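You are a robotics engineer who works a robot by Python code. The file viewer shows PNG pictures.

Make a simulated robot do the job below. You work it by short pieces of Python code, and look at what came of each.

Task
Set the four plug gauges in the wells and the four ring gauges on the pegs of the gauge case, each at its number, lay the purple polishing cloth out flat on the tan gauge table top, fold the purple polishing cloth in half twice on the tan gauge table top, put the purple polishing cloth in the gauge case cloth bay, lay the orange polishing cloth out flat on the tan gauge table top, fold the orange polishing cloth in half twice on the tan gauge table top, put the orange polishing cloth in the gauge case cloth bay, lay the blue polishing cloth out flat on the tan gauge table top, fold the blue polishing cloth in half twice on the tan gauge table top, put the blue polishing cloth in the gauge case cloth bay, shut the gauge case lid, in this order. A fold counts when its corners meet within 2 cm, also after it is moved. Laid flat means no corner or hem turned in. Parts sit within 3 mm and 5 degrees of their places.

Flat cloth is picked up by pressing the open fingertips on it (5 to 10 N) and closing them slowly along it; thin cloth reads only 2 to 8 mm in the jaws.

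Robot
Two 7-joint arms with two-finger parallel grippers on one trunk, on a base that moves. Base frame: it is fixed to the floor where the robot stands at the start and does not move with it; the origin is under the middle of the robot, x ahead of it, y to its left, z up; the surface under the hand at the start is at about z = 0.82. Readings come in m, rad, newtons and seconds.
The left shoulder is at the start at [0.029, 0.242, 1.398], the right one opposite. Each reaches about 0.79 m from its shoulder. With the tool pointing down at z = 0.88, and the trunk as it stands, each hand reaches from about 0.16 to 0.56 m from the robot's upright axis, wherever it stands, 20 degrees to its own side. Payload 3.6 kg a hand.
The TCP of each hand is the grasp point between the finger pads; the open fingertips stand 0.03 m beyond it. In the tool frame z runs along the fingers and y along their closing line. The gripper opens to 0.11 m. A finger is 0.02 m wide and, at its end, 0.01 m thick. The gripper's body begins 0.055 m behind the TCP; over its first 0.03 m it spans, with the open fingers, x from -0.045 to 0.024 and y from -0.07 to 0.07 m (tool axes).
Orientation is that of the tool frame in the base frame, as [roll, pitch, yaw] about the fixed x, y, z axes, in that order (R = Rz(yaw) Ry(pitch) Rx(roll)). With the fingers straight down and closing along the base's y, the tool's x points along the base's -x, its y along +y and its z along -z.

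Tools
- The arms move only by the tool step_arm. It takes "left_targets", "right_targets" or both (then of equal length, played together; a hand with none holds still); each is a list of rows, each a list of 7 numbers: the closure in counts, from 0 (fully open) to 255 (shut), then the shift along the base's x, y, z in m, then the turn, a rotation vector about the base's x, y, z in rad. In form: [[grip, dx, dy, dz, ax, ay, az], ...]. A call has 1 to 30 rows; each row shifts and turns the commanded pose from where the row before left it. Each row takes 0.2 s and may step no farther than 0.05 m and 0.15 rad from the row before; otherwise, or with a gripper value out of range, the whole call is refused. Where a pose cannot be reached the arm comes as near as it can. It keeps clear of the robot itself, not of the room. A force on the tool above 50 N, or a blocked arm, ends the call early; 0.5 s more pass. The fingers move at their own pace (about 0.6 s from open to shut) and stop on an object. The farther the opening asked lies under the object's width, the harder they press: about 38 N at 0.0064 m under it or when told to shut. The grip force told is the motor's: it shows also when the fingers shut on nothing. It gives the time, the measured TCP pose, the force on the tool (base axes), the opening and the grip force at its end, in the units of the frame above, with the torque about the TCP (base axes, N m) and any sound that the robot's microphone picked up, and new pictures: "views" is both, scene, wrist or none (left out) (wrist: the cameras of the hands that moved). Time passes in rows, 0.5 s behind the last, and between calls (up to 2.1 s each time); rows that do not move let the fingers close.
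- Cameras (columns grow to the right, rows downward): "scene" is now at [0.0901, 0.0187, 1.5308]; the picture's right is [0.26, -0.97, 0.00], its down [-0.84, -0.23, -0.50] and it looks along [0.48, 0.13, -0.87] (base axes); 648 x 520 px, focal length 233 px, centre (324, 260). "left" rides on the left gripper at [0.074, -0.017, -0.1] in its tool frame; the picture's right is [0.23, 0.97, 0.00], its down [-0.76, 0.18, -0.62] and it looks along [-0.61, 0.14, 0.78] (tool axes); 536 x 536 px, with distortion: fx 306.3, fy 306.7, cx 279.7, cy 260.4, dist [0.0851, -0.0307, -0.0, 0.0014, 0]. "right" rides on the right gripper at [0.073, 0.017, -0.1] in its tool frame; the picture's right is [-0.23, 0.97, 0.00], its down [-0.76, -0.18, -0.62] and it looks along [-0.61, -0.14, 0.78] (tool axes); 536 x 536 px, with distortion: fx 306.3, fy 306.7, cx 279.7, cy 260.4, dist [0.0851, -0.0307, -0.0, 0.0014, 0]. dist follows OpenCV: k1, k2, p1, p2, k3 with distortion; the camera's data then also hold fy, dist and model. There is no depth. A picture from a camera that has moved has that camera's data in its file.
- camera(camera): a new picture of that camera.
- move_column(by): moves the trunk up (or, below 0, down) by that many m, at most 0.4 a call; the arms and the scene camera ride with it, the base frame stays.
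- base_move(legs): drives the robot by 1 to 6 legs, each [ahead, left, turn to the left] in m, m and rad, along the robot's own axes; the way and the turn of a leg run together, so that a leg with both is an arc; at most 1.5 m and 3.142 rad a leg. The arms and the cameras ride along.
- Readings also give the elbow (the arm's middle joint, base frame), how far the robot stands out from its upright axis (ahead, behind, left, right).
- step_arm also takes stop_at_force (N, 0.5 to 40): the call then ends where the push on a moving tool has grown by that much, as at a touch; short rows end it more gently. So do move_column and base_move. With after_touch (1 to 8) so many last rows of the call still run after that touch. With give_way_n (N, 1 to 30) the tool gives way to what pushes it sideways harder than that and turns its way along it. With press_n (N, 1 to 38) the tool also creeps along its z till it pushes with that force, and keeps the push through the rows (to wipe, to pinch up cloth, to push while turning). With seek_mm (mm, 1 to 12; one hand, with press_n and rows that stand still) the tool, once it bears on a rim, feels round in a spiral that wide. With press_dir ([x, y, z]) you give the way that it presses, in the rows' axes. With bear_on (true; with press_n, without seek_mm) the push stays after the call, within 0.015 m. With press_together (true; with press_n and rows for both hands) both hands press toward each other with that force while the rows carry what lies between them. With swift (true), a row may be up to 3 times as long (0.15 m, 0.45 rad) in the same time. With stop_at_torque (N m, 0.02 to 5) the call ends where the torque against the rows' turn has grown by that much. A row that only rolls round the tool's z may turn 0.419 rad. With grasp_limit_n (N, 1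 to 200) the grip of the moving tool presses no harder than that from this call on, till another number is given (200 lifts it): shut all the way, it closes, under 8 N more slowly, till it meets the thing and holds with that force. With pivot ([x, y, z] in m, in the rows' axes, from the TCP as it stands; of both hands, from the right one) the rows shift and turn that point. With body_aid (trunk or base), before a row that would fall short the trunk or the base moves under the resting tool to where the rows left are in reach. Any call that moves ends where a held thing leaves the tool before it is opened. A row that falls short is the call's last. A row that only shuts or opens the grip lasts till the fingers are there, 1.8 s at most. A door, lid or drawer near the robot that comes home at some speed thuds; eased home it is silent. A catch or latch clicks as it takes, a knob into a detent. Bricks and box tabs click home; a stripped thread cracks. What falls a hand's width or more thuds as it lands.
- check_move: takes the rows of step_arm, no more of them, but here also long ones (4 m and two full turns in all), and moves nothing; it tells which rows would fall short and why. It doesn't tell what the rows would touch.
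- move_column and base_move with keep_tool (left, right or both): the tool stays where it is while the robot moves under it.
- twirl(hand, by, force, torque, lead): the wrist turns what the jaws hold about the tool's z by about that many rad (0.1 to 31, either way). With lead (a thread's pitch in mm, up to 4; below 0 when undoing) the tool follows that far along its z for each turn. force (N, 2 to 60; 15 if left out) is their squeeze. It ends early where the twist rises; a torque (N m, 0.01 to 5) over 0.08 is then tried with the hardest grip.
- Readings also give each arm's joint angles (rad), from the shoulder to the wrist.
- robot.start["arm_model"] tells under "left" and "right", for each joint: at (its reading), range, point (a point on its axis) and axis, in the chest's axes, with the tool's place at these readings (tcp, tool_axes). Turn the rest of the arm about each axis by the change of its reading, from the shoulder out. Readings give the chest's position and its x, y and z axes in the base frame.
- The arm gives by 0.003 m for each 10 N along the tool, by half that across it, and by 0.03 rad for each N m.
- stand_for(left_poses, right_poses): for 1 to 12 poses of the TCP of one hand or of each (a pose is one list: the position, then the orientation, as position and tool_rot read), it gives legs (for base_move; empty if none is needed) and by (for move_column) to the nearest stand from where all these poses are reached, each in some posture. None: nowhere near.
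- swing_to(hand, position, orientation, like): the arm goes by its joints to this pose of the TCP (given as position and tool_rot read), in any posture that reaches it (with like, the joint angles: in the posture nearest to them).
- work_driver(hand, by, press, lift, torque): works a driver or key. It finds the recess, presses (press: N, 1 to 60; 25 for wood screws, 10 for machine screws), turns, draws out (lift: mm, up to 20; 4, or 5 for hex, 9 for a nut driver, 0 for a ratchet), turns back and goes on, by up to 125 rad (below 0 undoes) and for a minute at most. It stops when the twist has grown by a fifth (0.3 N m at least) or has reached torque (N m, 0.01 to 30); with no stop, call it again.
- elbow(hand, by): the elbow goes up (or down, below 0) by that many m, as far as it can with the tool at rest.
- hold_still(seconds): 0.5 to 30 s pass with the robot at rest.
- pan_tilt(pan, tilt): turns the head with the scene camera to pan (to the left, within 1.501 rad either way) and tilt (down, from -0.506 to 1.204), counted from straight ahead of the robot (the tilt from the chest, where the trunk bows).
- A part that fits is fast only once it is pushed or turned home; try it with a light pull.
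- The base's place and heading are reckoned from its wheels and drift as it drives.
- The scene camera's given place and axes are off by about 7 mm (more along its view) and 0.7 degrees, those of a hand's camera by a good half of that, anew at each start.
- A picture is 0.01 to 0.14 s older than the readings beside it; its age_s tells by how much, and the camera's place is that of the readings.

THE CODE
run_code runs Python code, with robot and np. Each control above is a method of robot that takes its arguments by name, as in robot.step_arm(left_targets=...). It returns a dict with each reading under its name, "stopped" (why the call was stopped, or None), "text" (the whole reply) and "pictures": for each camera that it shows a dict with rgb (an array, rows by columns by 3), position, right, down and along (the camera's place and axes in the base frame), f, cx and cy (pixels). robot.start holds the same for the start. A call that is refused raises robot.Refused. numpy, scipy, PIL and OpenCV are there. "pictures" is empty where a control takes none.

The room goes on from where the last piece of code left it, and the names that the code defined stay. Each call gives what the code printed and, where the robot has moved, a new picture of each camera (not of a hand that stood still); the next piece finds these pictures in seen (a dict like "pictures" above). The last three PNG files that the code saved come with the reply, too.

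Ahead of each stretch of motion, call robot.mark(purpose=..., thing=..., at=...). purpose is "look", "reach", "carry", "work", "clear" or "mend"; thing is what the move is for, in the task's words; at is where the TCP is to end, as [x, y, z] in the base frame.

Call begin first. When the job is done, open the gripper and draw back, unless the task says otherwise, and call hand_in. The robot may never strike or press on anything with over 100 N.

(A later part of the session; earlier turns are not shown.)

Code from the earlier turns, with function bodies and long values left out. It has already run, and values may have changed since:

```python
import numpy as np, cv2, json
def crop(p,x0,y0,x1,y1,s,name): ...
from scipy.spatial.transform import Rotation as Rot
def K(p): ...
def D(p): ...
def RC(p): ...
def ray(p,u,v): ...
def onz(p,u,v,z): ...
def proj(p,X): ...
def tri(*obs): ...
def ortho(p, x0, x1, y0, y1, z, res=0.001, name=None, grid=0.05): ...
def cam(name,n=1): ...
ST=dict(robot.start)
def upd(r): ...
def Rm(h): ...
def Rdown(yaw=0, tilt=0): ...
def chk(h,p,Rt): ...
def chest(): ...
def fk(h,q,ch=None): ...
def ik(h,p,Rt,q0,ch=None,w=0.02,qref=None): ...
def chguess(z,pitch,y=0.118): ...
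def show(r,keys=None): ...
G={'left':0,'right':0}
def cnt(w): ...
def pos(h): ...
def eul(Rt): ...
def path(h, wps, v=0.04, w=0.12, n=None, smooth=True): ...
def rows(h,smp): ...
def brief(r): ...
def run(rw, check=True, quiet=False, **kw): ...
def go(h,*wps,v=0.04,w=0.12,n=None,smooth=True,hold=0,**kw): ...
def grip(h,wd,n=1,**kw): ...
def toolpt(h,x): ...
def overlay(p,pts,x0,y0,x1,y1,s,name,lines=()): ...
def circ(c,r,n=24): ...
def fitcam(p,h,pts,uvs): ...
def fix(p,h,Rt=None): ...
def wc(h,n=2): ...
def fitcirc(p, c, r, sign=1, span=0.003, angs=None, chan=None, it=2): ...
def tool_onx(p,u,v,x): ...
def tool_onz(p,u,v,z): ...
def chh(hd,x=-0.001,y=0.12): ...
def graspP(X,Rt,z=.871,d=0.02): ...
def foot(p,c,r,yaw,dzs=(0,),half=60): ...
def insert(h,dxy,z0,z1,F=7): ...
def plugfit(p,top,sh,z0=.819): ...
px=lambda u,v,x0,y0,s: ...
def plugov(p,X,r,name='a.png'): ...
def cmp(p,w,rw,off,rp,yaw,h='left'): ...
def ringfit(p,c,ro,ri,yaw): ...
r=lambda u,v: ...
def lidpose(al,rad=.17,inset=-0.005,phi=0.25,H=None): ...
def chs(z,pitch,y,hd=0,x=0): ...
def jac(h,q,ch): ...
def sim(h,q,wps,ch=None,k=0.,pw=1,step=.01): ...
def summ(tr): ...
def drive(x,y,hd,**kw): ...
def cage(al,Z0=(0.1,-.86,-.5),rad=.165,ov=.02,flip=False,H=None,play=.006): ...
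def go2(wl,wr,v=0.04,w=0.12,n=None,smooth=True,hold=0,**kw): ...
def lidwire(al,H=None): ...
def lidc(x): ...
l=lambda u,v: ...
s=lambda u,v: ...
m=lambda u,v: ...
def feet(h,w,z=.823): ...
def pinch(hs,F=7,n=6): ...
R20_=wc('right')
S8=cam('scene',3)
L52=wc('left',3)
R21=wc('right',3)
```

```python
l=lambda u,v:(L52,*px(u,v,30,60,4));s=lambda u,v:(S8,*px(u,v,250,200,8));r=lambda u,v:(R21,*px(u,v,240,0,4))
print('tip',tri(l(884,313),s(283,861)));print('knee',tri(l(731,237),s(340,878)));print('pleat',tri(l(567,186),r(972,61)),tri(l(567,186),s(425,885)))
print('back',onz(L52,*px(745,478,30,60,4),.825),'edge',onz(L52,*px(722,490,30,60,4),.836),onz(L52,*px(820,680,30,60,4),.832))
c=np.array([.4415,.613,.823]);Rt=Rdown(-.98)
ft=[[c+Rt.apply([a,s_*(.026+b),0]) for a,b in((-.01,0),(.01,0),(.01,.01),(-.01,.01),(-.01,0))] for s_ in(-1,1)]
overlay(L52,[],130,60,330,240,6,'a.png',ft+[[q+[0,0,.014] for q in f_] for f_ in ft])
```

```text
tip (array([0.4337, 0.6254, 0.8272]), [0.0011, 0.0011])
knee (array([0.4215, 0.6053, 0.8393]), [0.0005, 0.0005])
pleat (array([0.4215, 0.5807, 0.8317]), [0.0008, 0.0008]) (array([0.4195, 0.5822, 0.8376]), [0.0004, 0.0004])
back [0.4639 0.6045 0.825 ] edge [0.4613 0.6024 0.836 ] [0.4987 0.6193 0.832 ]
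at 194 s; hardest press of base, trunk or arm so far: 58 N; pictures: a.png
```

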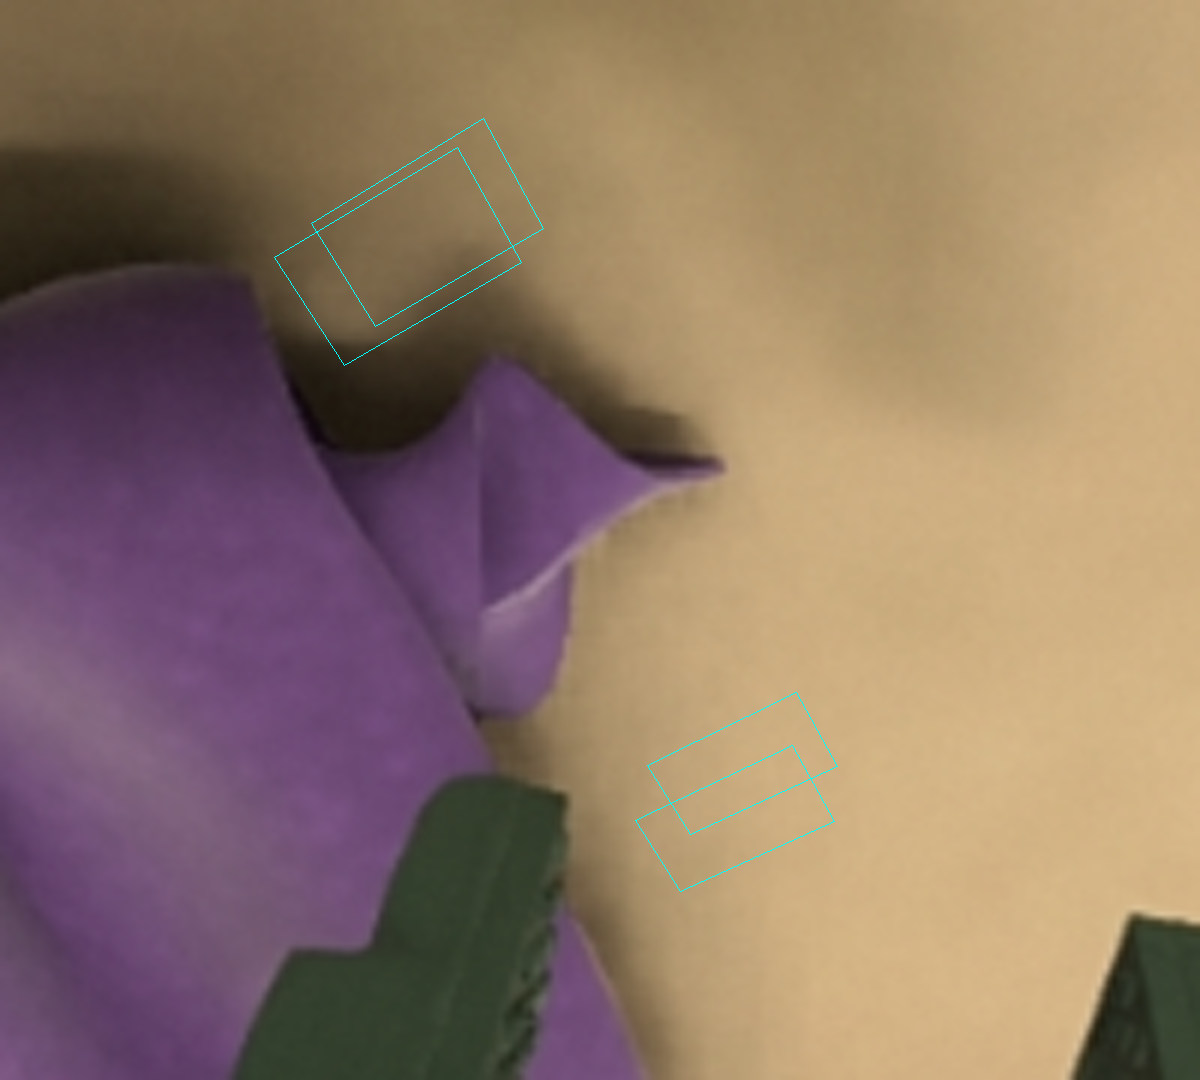

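```python
def tip(h): return toolpt(h,[0,0,.03])
def TP(t,Rt): return np.array(t,float)-Rt.apply([0,0,.03])
Rr=Rot.from_euler('x',.25)*Rm('right');Rt=Rdown(-1.12)
go2([([.4385,.612,.885],Rt,.054),([.4385,.611,.86],)],[(TP(tip('right'),Rr),Rr)],v=0.03,w=.13)
L53=wc('left');crop(L53,150,100,390,310,4,'a.png')
```

```text
t 196.3
 left p [0.4391, 0.6109, 0.8607] rot [-3.137, -0.002, 2.026] F [0.3, -0.3, 0.1] w 0.0536 gf 0.1 elbow [0.34 0.88 1.1 ] q [ 1.6  0.4 -1.7  1.7  2.  -1.7  0.7]
 right p [0.4196, 0.4624, 0.896] rot [2.922, -0.122, 2.653] F [0.2, 0.1, -0.1] w 0.0018 gf 38.2 elbow [0.32 0.15 1.11] q [ 1.7  0.6 -1.6  1.9 -2.   1.5 -1.8]
 >> left joints allow a turn about the tool's z of: [3.84, -2.793]
 >> right joints allow a turn about the tool's z of: [5.236, -1.222]
at 196 s; hardest press of base, trunk or arm so far: 58 N; pictures: scene, right, left, a.png
```

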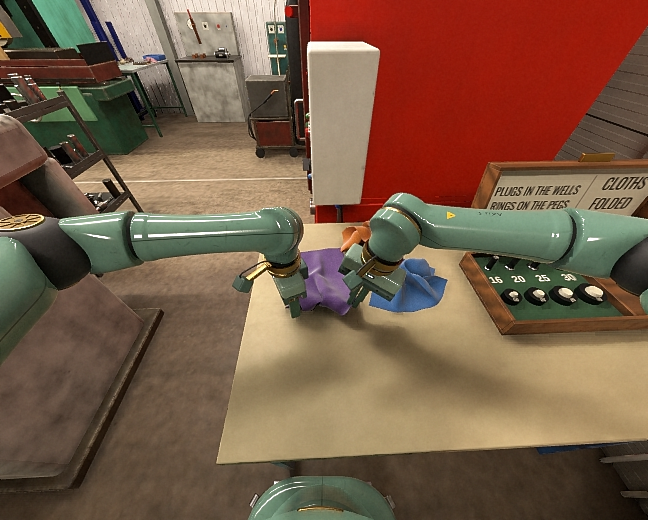

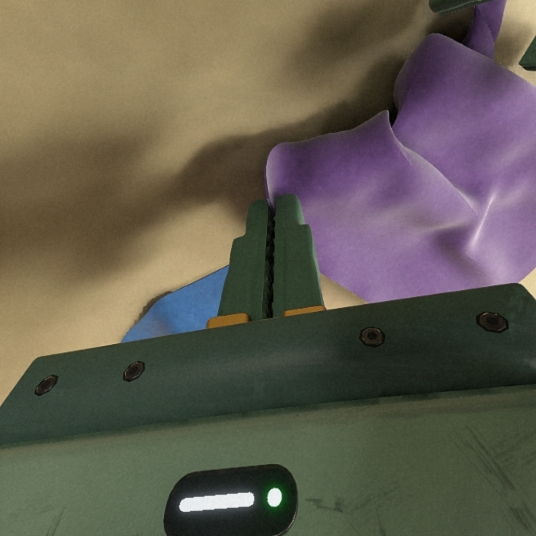

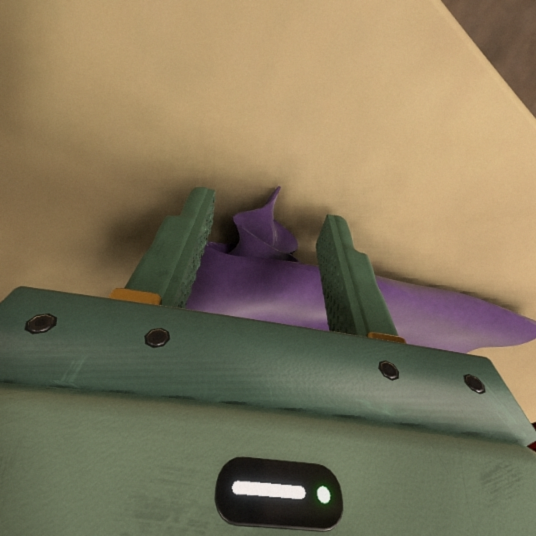

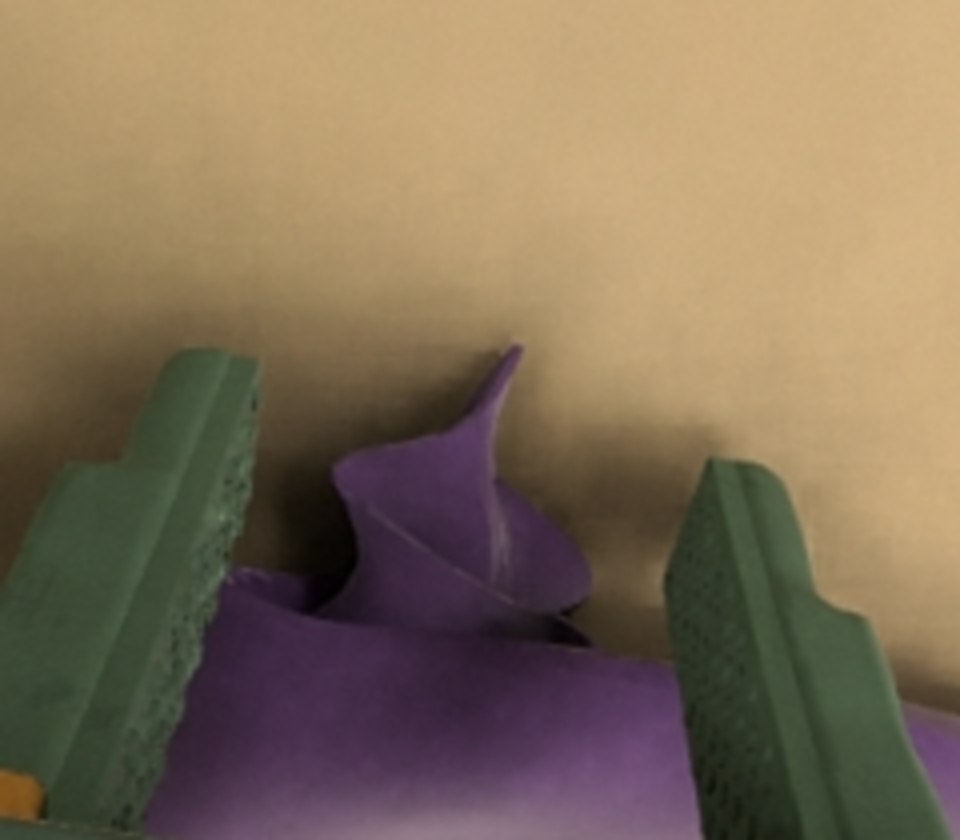

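```python
def pinch(hs,F=7,n=5,pre=0):
    # a tiny shift in each row keeps the rows at their plain length
    hs=[hs] if isinstance(hs,str) else hs
    return run({h:[[G[h],0,0,0,0,0,0]]*pre+[[float(g),0,0,-1e-4,0,0,0] for g in np.linspace(G[h],255,n+1)[1:]]+[[255.,0,0,0,0,0,0]] for h in hs},check=False,press_n=F)
p=pos('left');go('left',([p[0],p[1],.853],),v=.01,quiet=True)
r_=pinch('left',F=4,pre=2)
L54=wc('left');crop(L54,150,100,390,310,4,'a.png')
```

```text
t 203.7
 left p [0.44, 0.6108, 0.852] rot [-3.14, 0.002, 2.026] F [1.4, 0.7, 4.1] w 0.0026 gf 16.3 elbow [0.33 0.88 1.09] q [ 1.6  0.4 -1.7  1.7  1.9 -1.7  0.7]
 right p [0.4198, 0.462, 0.8963] rot [2.922, -0.122, 2.653] F [0.3, 0.2, -0.1] w 0.0018 gf 37.8 elbow [0.32 0.15 1.11] q [ 1.7  0.6 -1.6  1.9 -2.   1.5 -1.8]
 >> left joints allow a turn about the tool's z of: [3.84, -2.793]
at 204 s; hardest press of base, trunk or arm so far: 58 N; pictures: scene, left, a.png
```

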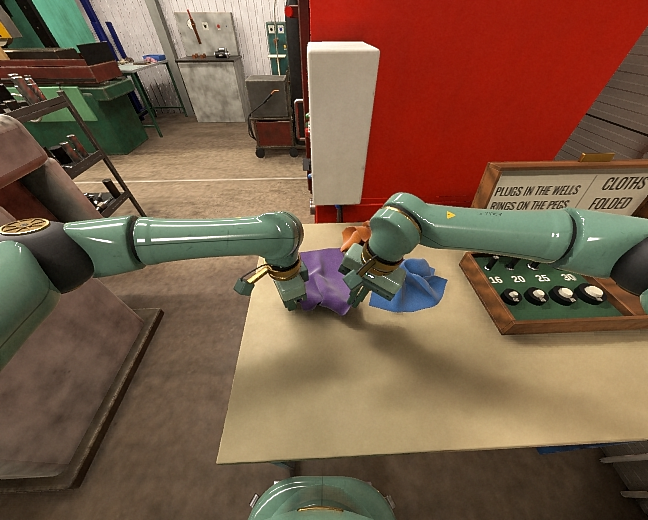

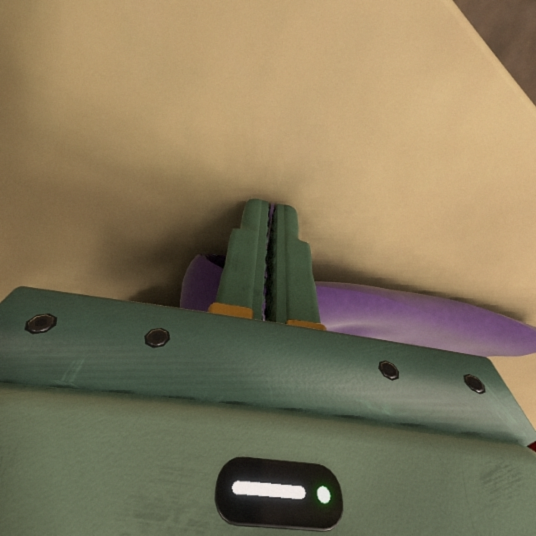

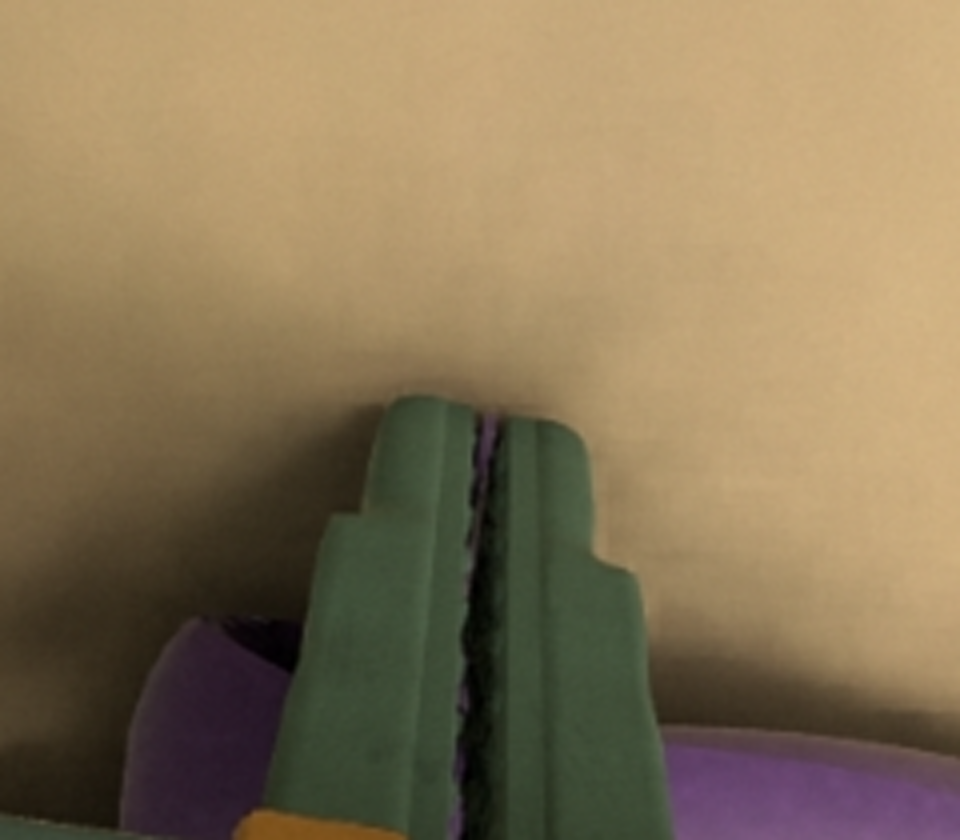

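```python
robot.mark(purpose='work',thing='purple polishing cloth, laid out flat',at=[.46,.65,1.09])
RL=Rdown(-1.4);Rr=Rdown(-.5)
go2([([.44,.63,.90],),([.46,.645,1.09],RL)],[([.43,.46,.93],),([.46,.465,1.09],Rr)],v=0.03)
S9=cam('scene',3);crop(S9,220,130,420,340,6,'a.png')
```

```text
t 206.1
 left p [0.4589, 0.6449, 1.0892] rot [-3.136, 0.003, 1.742] F [0.3, 0.2, -0.4] w 0.0026 gf 16.3 elbow [0.32 0.89 1.23] q [ 2.1  0.5 -1.6  1.6  2.6 -2.1  0.5]
 right p [0.461, 0.4652, 1.0903] rot [-3.14, -0.002, 2.646] F [0.5, 0.0, 0.0] w 0.0018 gf 37.6 elbow [0.32 0.21 1.25] q [ 2.2  0.3 -1.7  1.5 -1.9  2.  -2.1]
 >> left joints allow a turn about the tool's z of: [4.014, -3.142]
 >> right joints allow a turn about the tool's z of: [5.585, -0.873]
at 206 s; hardest press of base, trunk or arm so far: 58 N; pictures: scene, right, left, a.png
```

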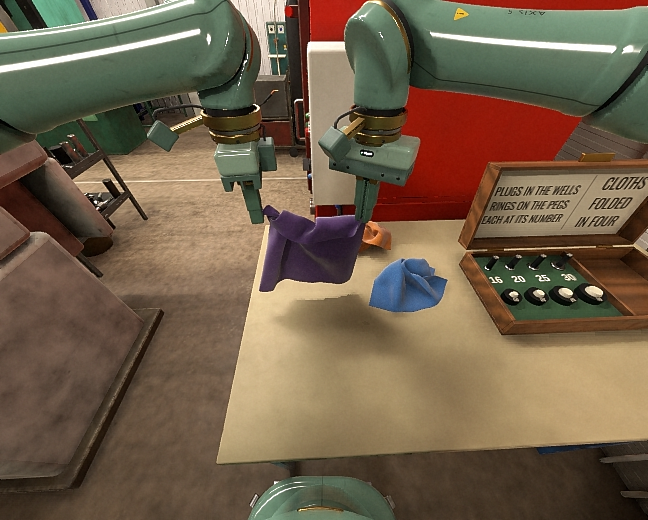

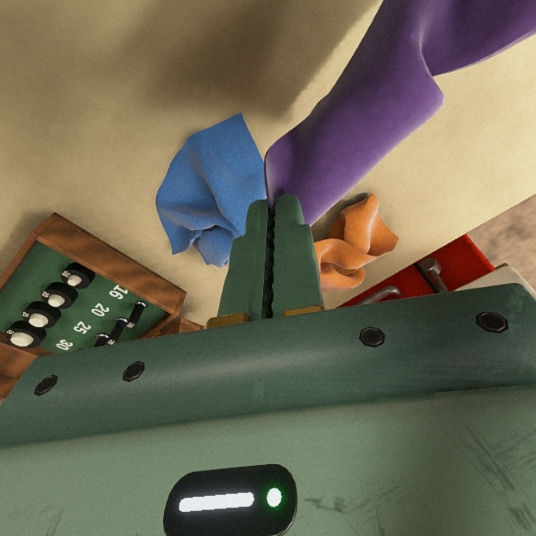

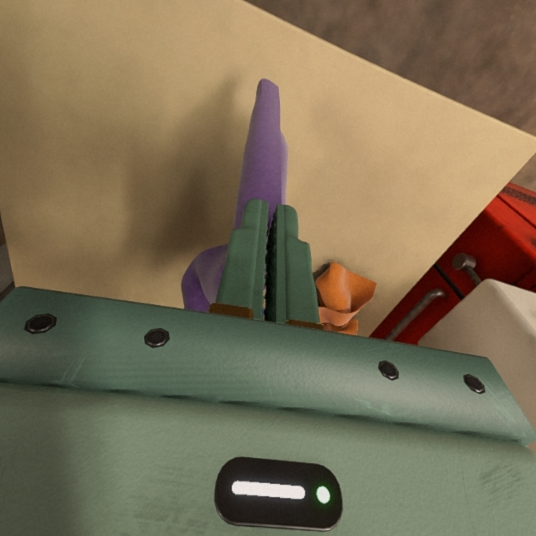

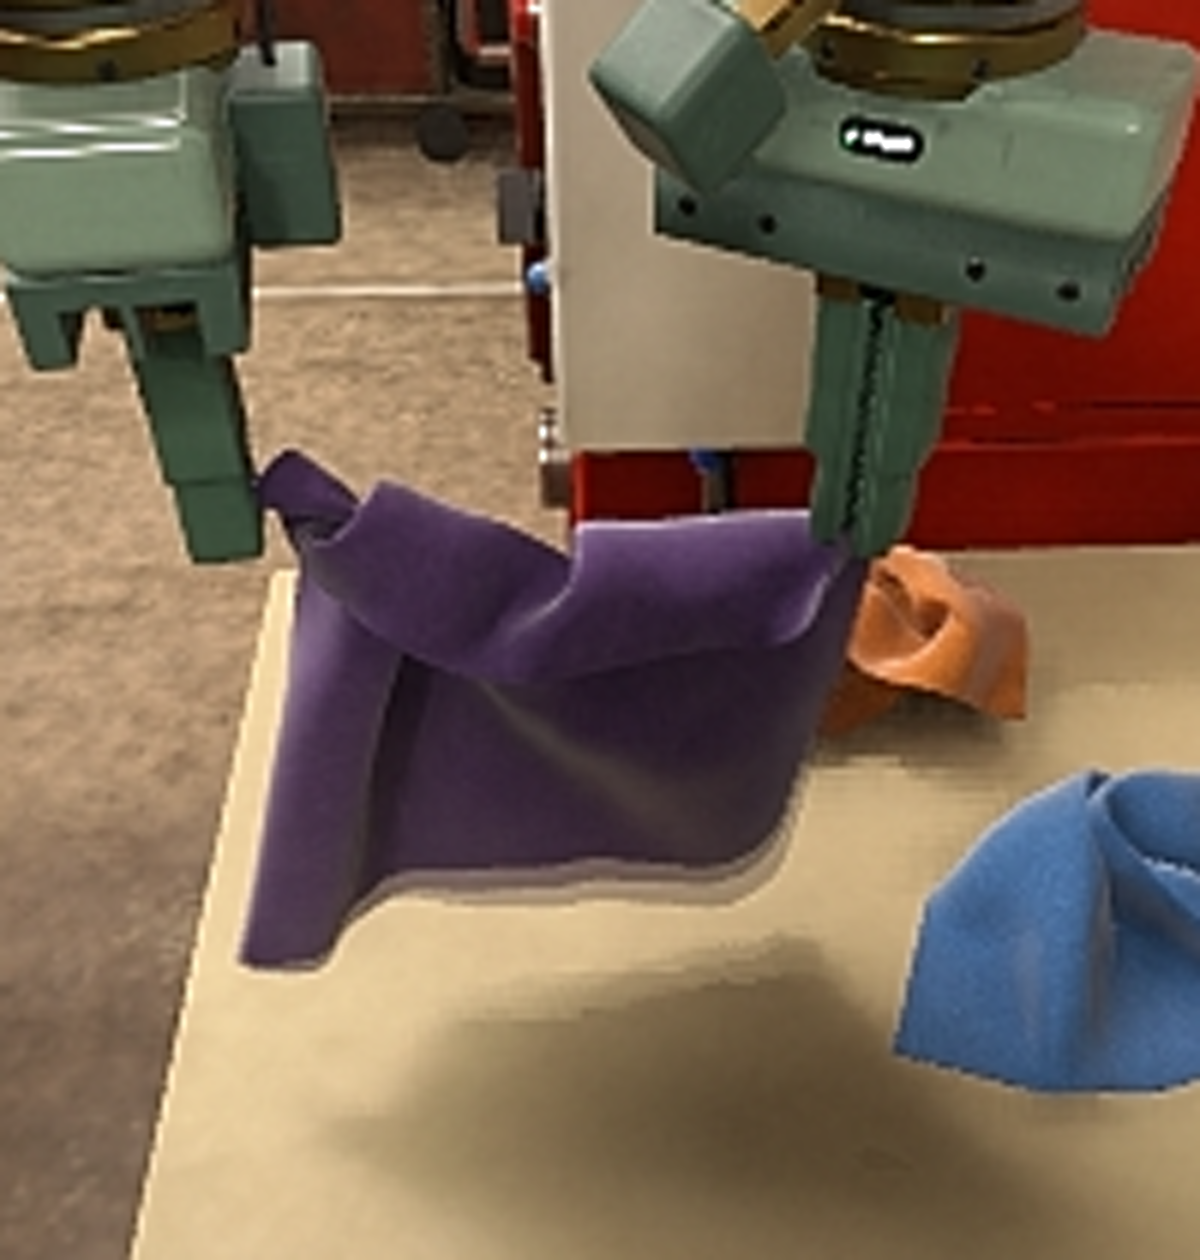

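```python
pl,pr=pos('left'),pos('right')
r_=go2([(pl+[0,.035,0],)],[(pr+[0,-.035,0],)],n=12,smooth=False,stop_at_force=2.5)
print(np.linalg.norm(tip('left')-tip('right')))
S10=cam('scene',1);crop(S10,220,150,420,340,6,'a.png')
```

```text
t 211.5
 left p [0.4591, 0.6722, 1.0889] rot [-3.136, -0.003, 1.735] F [-0.3, -2.0, 0.0] w 0.0026 gf 16.0 elbow [0.31 0.91 1.23] q [ 2.1  0.5 -1.6  1.6  2.6 -2.1  0.4]
 right p [0.4602, 0.4385, 1.0903] rot [-3.141, -0.002, 2.646] F [0.5, 2.1, 0.2] w 0.0018 gf 38.5 elbow [0.31 0.19 1.25] q [ 2.2  0.4 -1.7  1.6 -1.9  2.  -2.2]
 >> left joints allow a turn about the tool's z of: [4.014, -3.142]
 >> right joints allow a turn about the tool's z of: [5.585, -0.873]
 >> stopped in row 11 (left hand): the force on the tool changed by as much as was asked; the commanded pose now lies on the row's line, as far along as the tool got
0.23375583668595312
at 212 s; hardest press of base, trunk or arm so far: 58 N; pictures: scene, right, left, a.png
```

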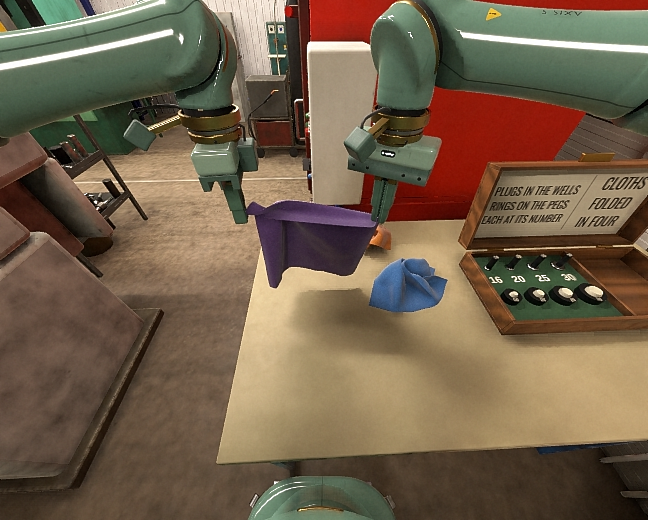

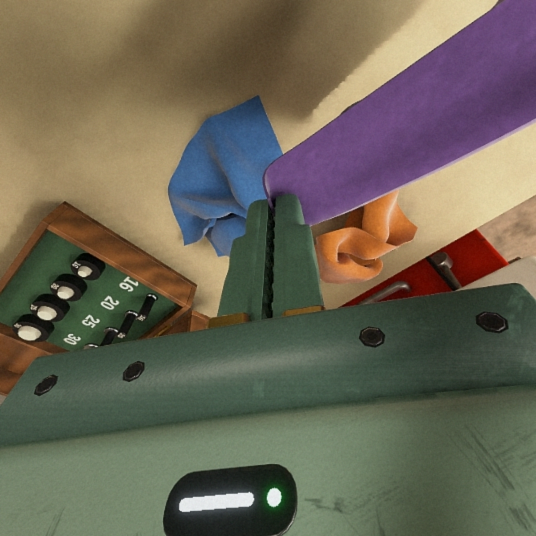

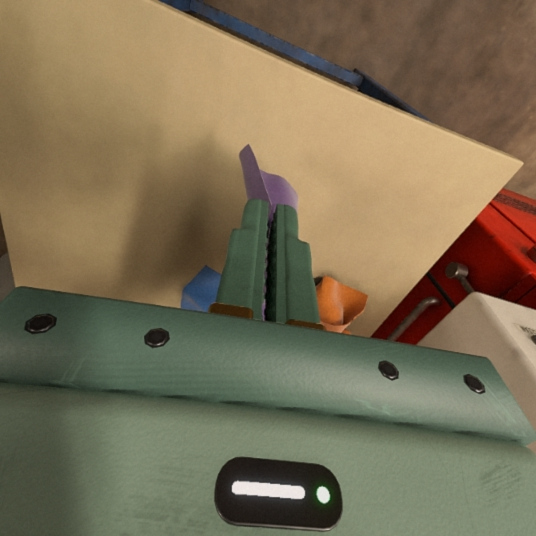

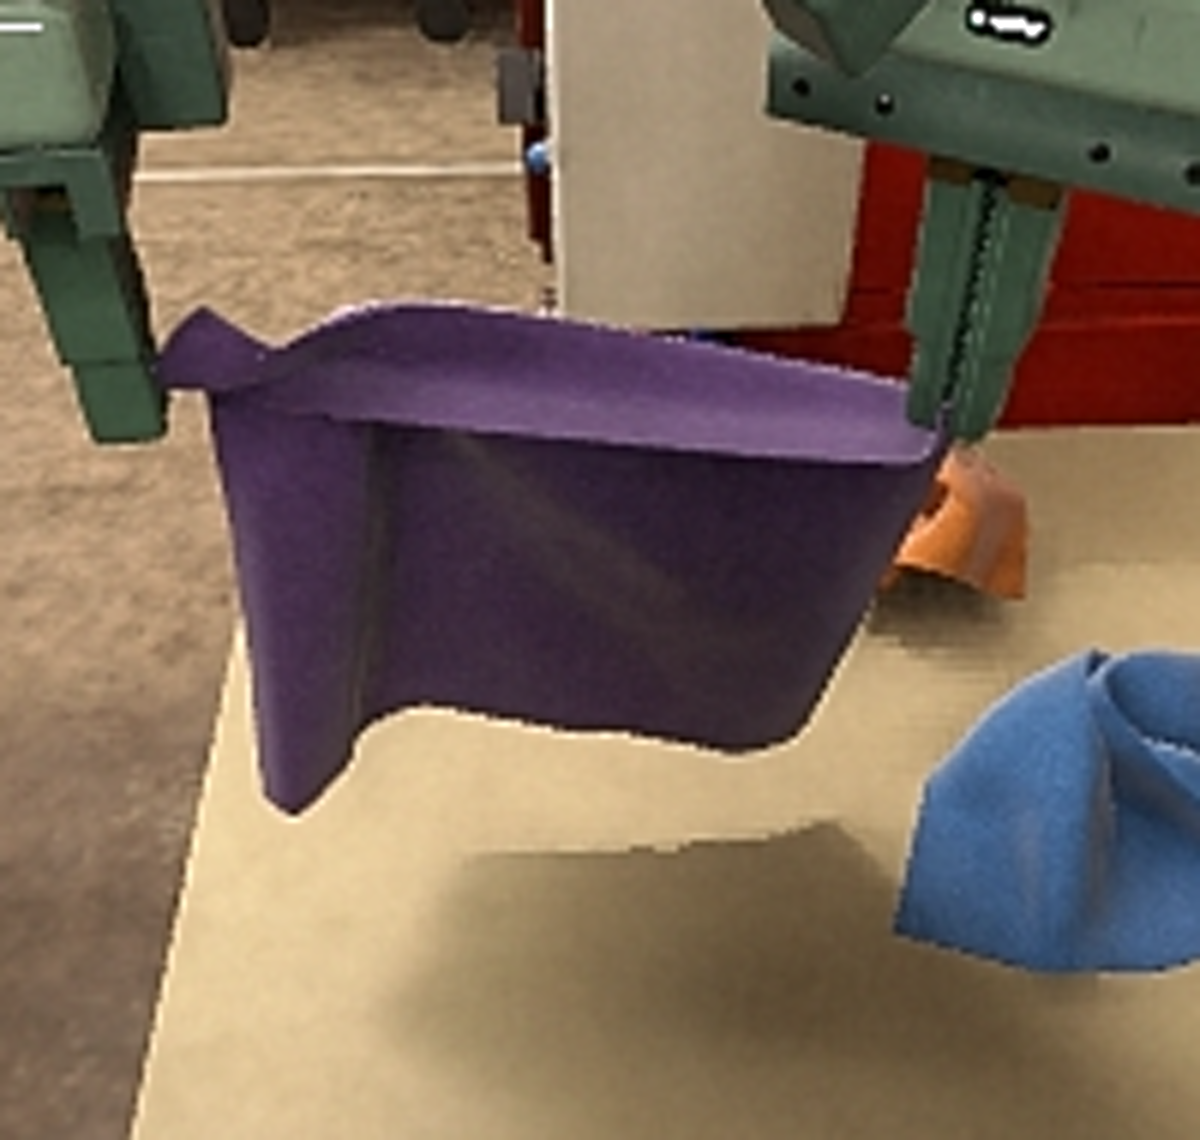

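```python
S10=cam('scene',5);crop(S10,232,185,302,240,18,'a.png');L55=wc('left',3);crop(L55,200,120,340,260,7,'b.png')
def onx(p,u,v,x):
    o,d=ray(p,u,v);return o+d*(x-o[0])/d[0]
print([onx(S10,*px(u,v,220,150,6),.46) for u,v in((292,815),(420,706),(745,754),(430,303),(205,306))])
print(tri((L55,248,144),(S10,*px(292,815,220,150,6))))
```

```text
[array([0.46  , 0.6587, 0.8759]), array([0.46  , 0.6047, 0.936 ]), array([0.46  , 0.492 , 0.9104]), array([0.46  , 0.5855, 1.0924]), array([0.46  , 0.6445, 1.0916])]
(array([0.4419, 0.6513, 0.8997]), [0.0005, 0.0005])
at 214 s; hardest press of base, trunk or arm so far: 58 N; pictures: a.png, b.png
```

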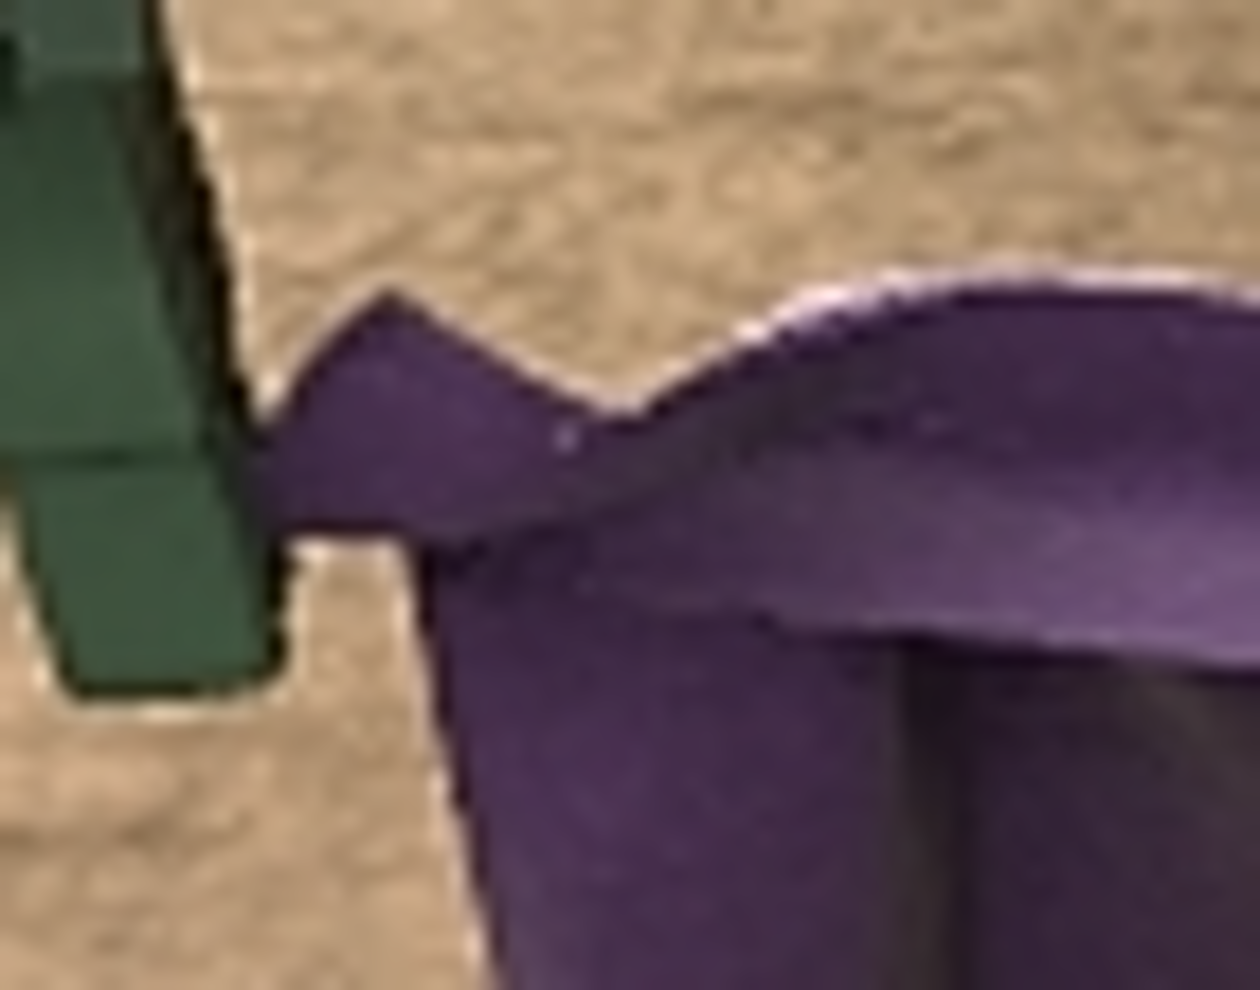

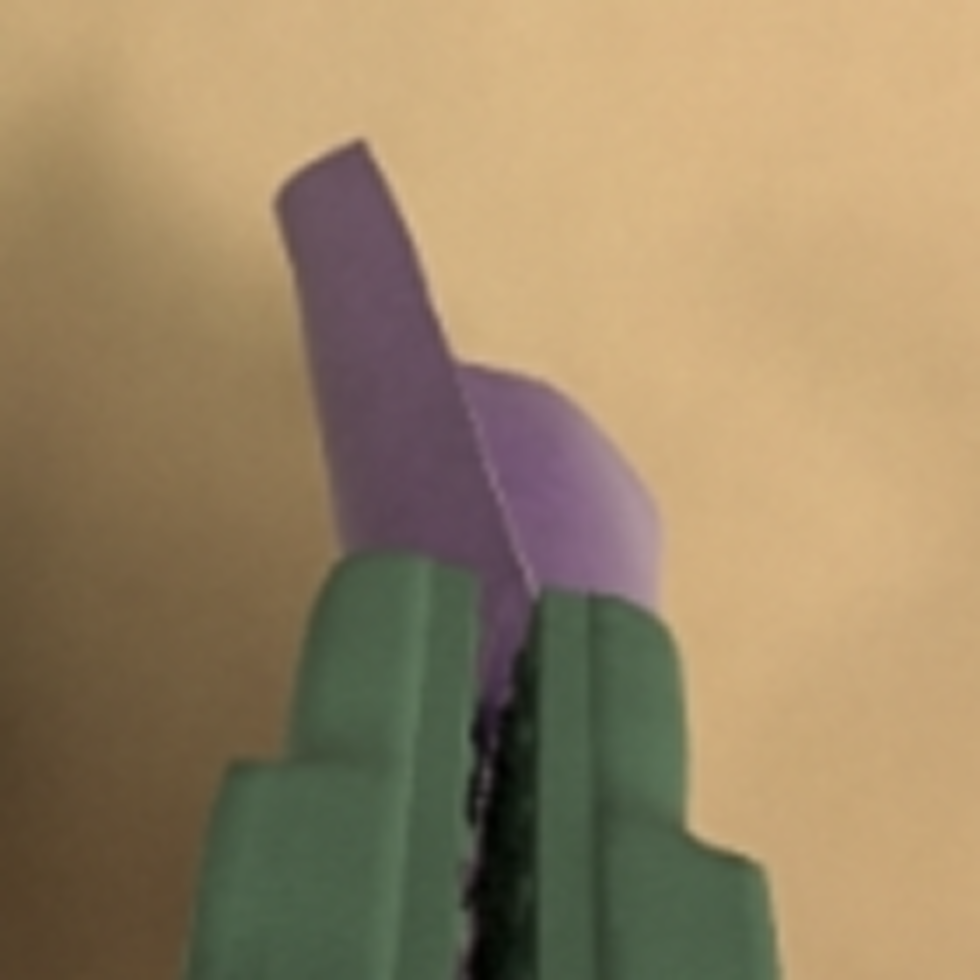

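```python
yl,yr=.680,.451
wl=[([.495,yl,1.04],Rdown(-1.3)),([.475,yl,1.01],),([.37,yl-.003,.925],Rdown(-1.1)),([.29,yl-.006,.875],),([.25,yl-.008,.86],Rdown(-.95))]
wr=[([.495,yr,1.04],Rdown(-.55)),([.475,yr,1.01],),([.37,yr-.003,.925],Rdown(-.65)),([.29,yr-.006,.875],),([.25,yr-.008,.86],Rdown(-.7))]
for h,w_ in(('left',wl),('right',wr)):
    q,tr=sim(h,ST[h+'_joint angles'],[(np.array(a[0]),a[1]) for a in w_ if len(a)>1]);print(summ(tr))
robot.mark(purpose='work',thing='purple polishing cloth, laid out flat',at=[.25,.672,.86])
go2(wl,wr,v=0.02)
S11=cam('scene',2);crop(S11,220,240,440,440,6,'a.png')
```

```text
q [ 1.7  0.7 -1.9  2.5  1.8 -1.7  1.4] elbow end [0.3  0.95 1.1 ] minz 1.10 miny 0.91 err 0.000
q [ 1.7  0.5 -1.8  2.4 -2.4  1.7 -1. ] elbow end [0.32 0.17 1.1 ] minz 1.10 miny 0.16 err 0.000
t 218.7
 left p [0.2497, 0.6719, 0.8603] rot [3.14, 0.004, 2.19] F [-0.3, -1.1, -0.3] w 0.0029 gf 15.9 elbow [0.3  0.95 1.1 ] q [ 1.7  0.7 -1.9  2.5  1.7 -1.7  1.4]
 right p [0.2501, 0.4433, 0.8604] rot [-3.136, 0.004, 2.44] F [0.7, 1.7, 0.1] w 0.0018 gf 38.0 elbow [0.32 0.17 1.1 ] q [ 1.7  0.5 -1.8  2.4 -2.4  1.7 -1. ]
 >> left joints allow a turn about the tool's z of: [4.538, -1.571]
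 >> right joints allow a turn about the tool's z of: [4.363, -2.618]
at 219 s; hardest press of base, trunk or arm so far: 58 N; pictures: scene, right, left, a.png
```

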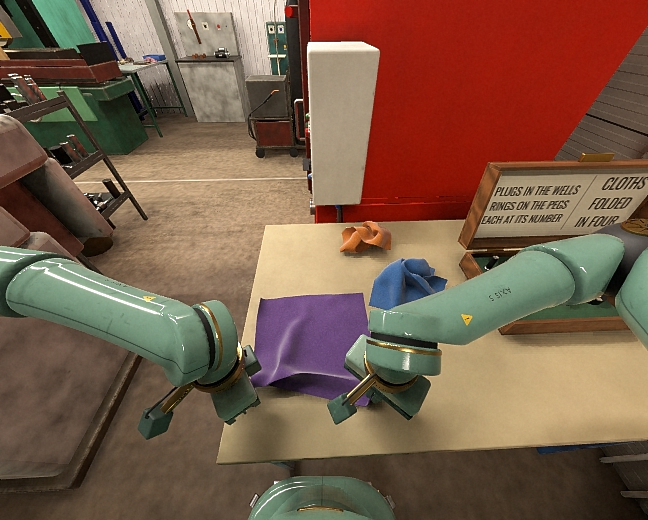

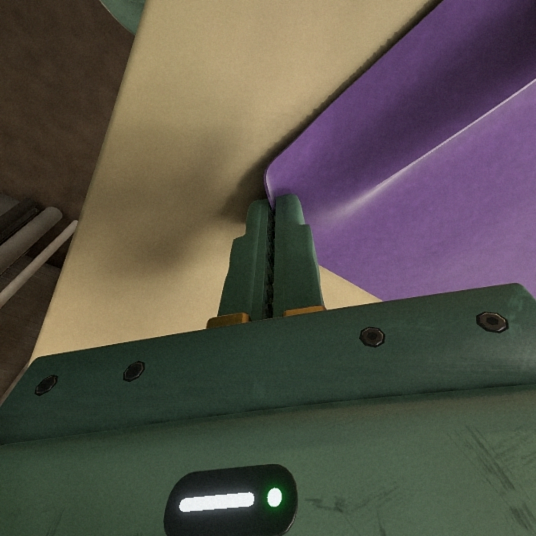

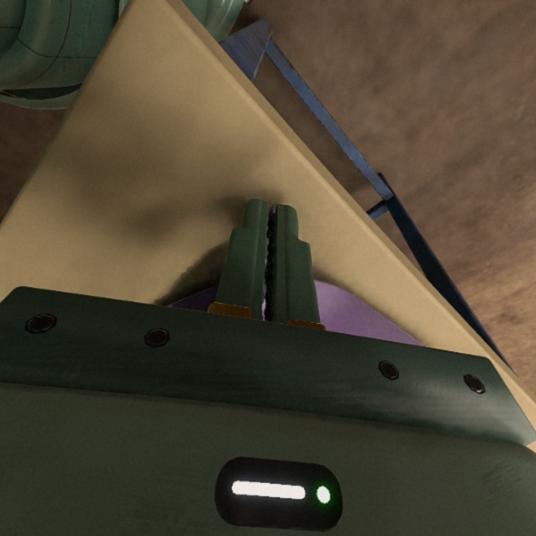

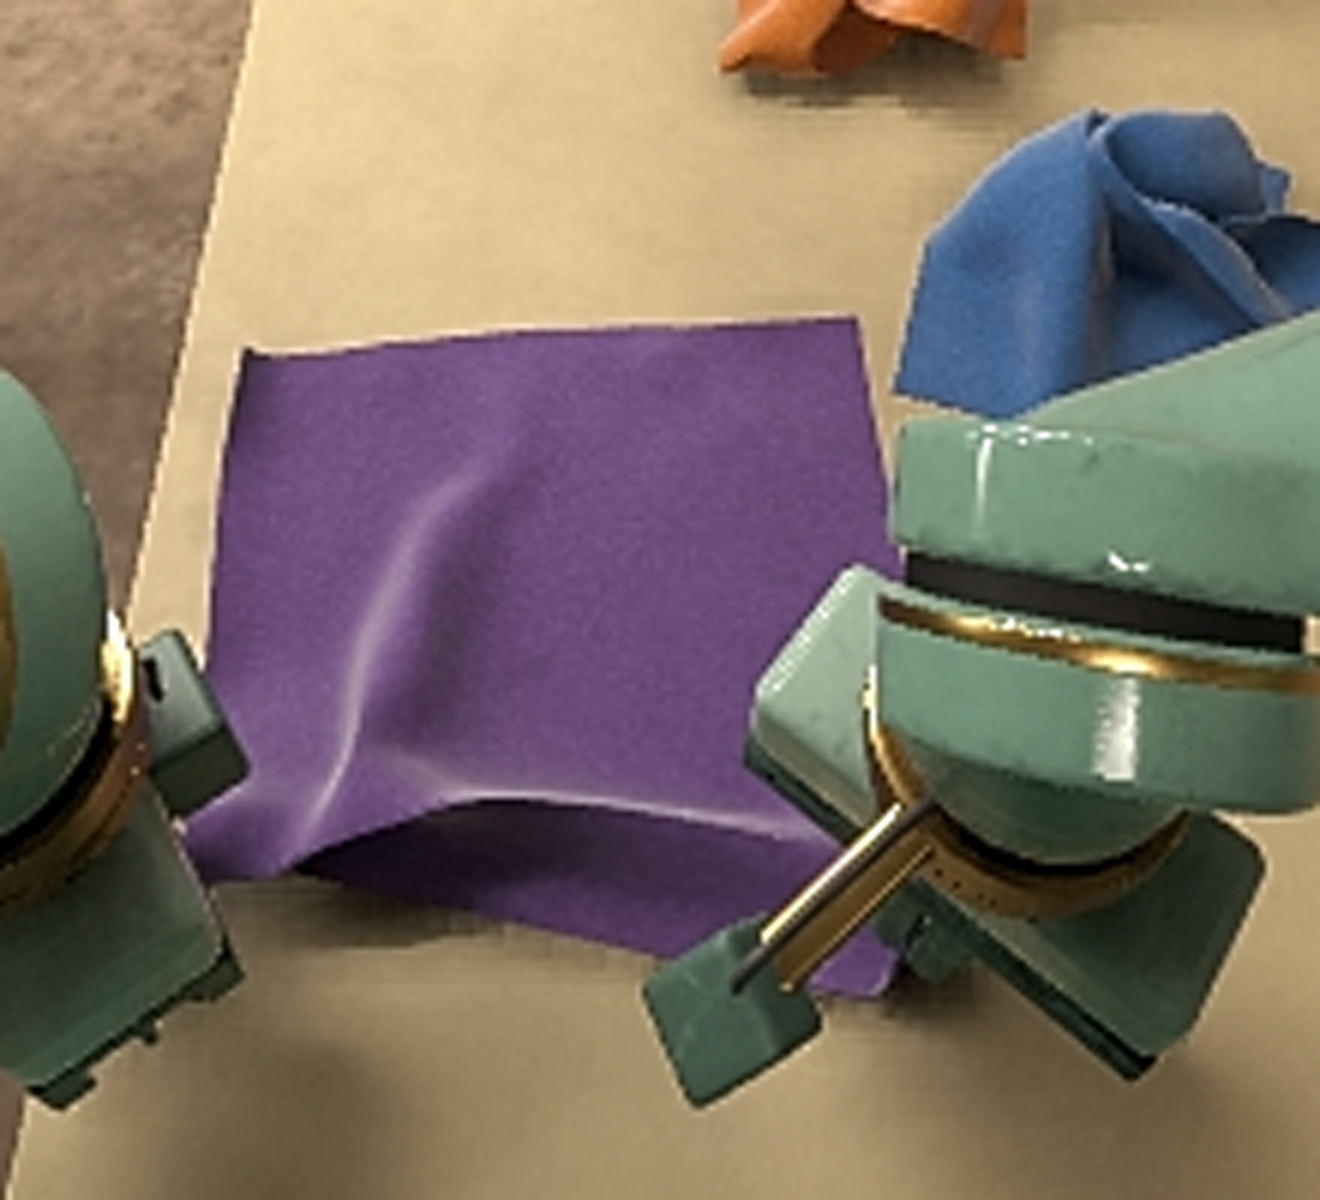

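```python
pl,pr=pos('left'),pos('right')
robot.mark(purpose='clear',thing='purple polishing cloth',at=[.26,.72,.91])
run({h:[[cnt(.03),0,0,0,0,0,0]] for h in G},check=False,quiet=True)
go2([(pl+[-.005,.02,.02],None,.04),([.26,.725,.91],Rdown(-.9))],[(pr+[-.005,-.02,.02],None,.04),([.265,.385,.91],)],v=0.025)
S12=cam('scene',3);ortho(S12,.17,.56,.37,.74,.821,.0004,'a.png');L56=wc('left');R22=wc('right')
```

```text
NOT RUN: left hand would fall short: row 2, 4 (row 2: joint 4 at its end (1 is at the shoulder); short by 0.021 m and 0.0 rad; the last pose is in reach with the trunk moved by 0.05 m; with body_aid the robot looks for a place from which the rows are in reach)
Traceback (most recent call last):
  File "code91", line 5, in <module>
    go2([(pl+[-.005,.02,.02],None,.04),([.26,.725,.91],Rdown(-.9))],[(pr+[-.005,-.02,.02],None,.04),([.265,.385,.91],)],v=0.025)
    ~~~^^^^^^^^^^^^^^^^^^^^^^^^^^^^^^^^^^^^^^^^^^^^^^^^^^^^^^^^^^^^^^^^^^^^^^^^^^^^^^^^^^^^^^^^^^^^^^^^^^^^^^^^^^^^^^^^^^^^^^^^^
  File "code57", line 6, in go2
    return run(rw,**kw)
  File "code15", line 40, in run
    if 'fall short' in t: print('NOT RUN:',t);raise RuntimeError('reach')
                                              ^^^^^^^^^^^^^^^^^^^^^^^^^^^
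RuntimeError: reach
at 219 s; hardest press of base, trunk or arm so far: 58 N; pictures: scene, right, left
```

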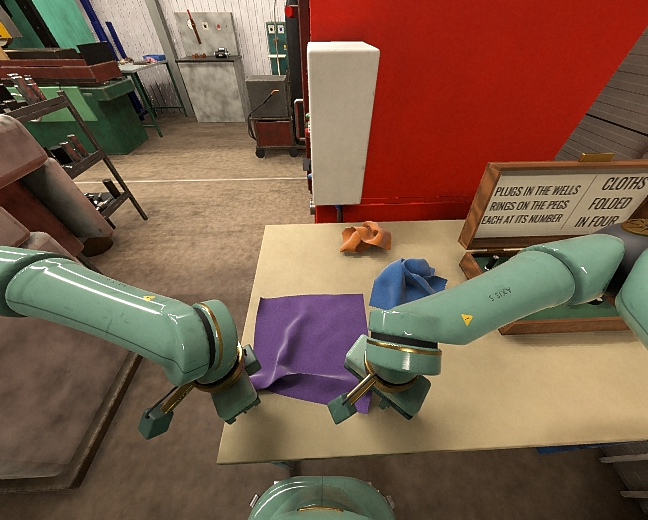

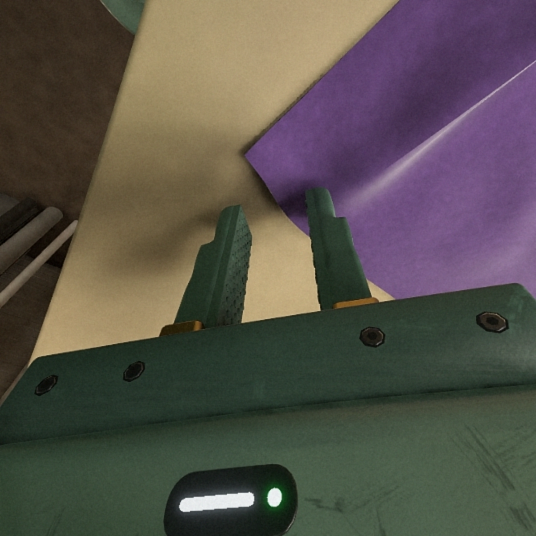

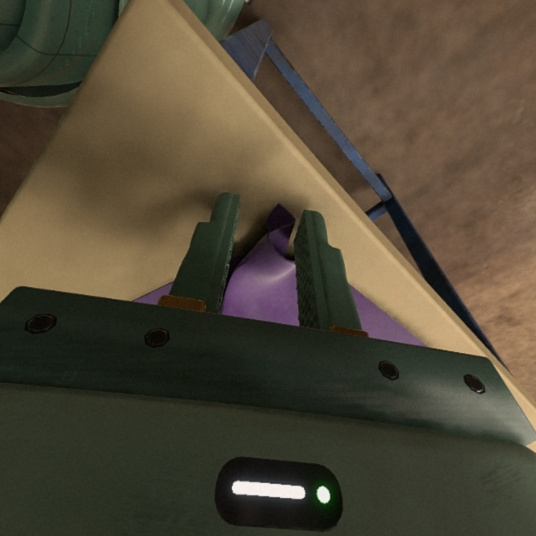

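```python
s=cam('scene',4);l=wc('left',3);r_=wc('right',3)
crop(s,100,150,480,520,2.5,'s.png');crop(l,0,0,536,536,1.8,'l.png');crop(r_,0,0,536,536,1.8,'r.png')
```

```text
at 219 s; hardest press of base, trunk or arm so far: 58 N; pictures: s.png, l.png, r.png
```

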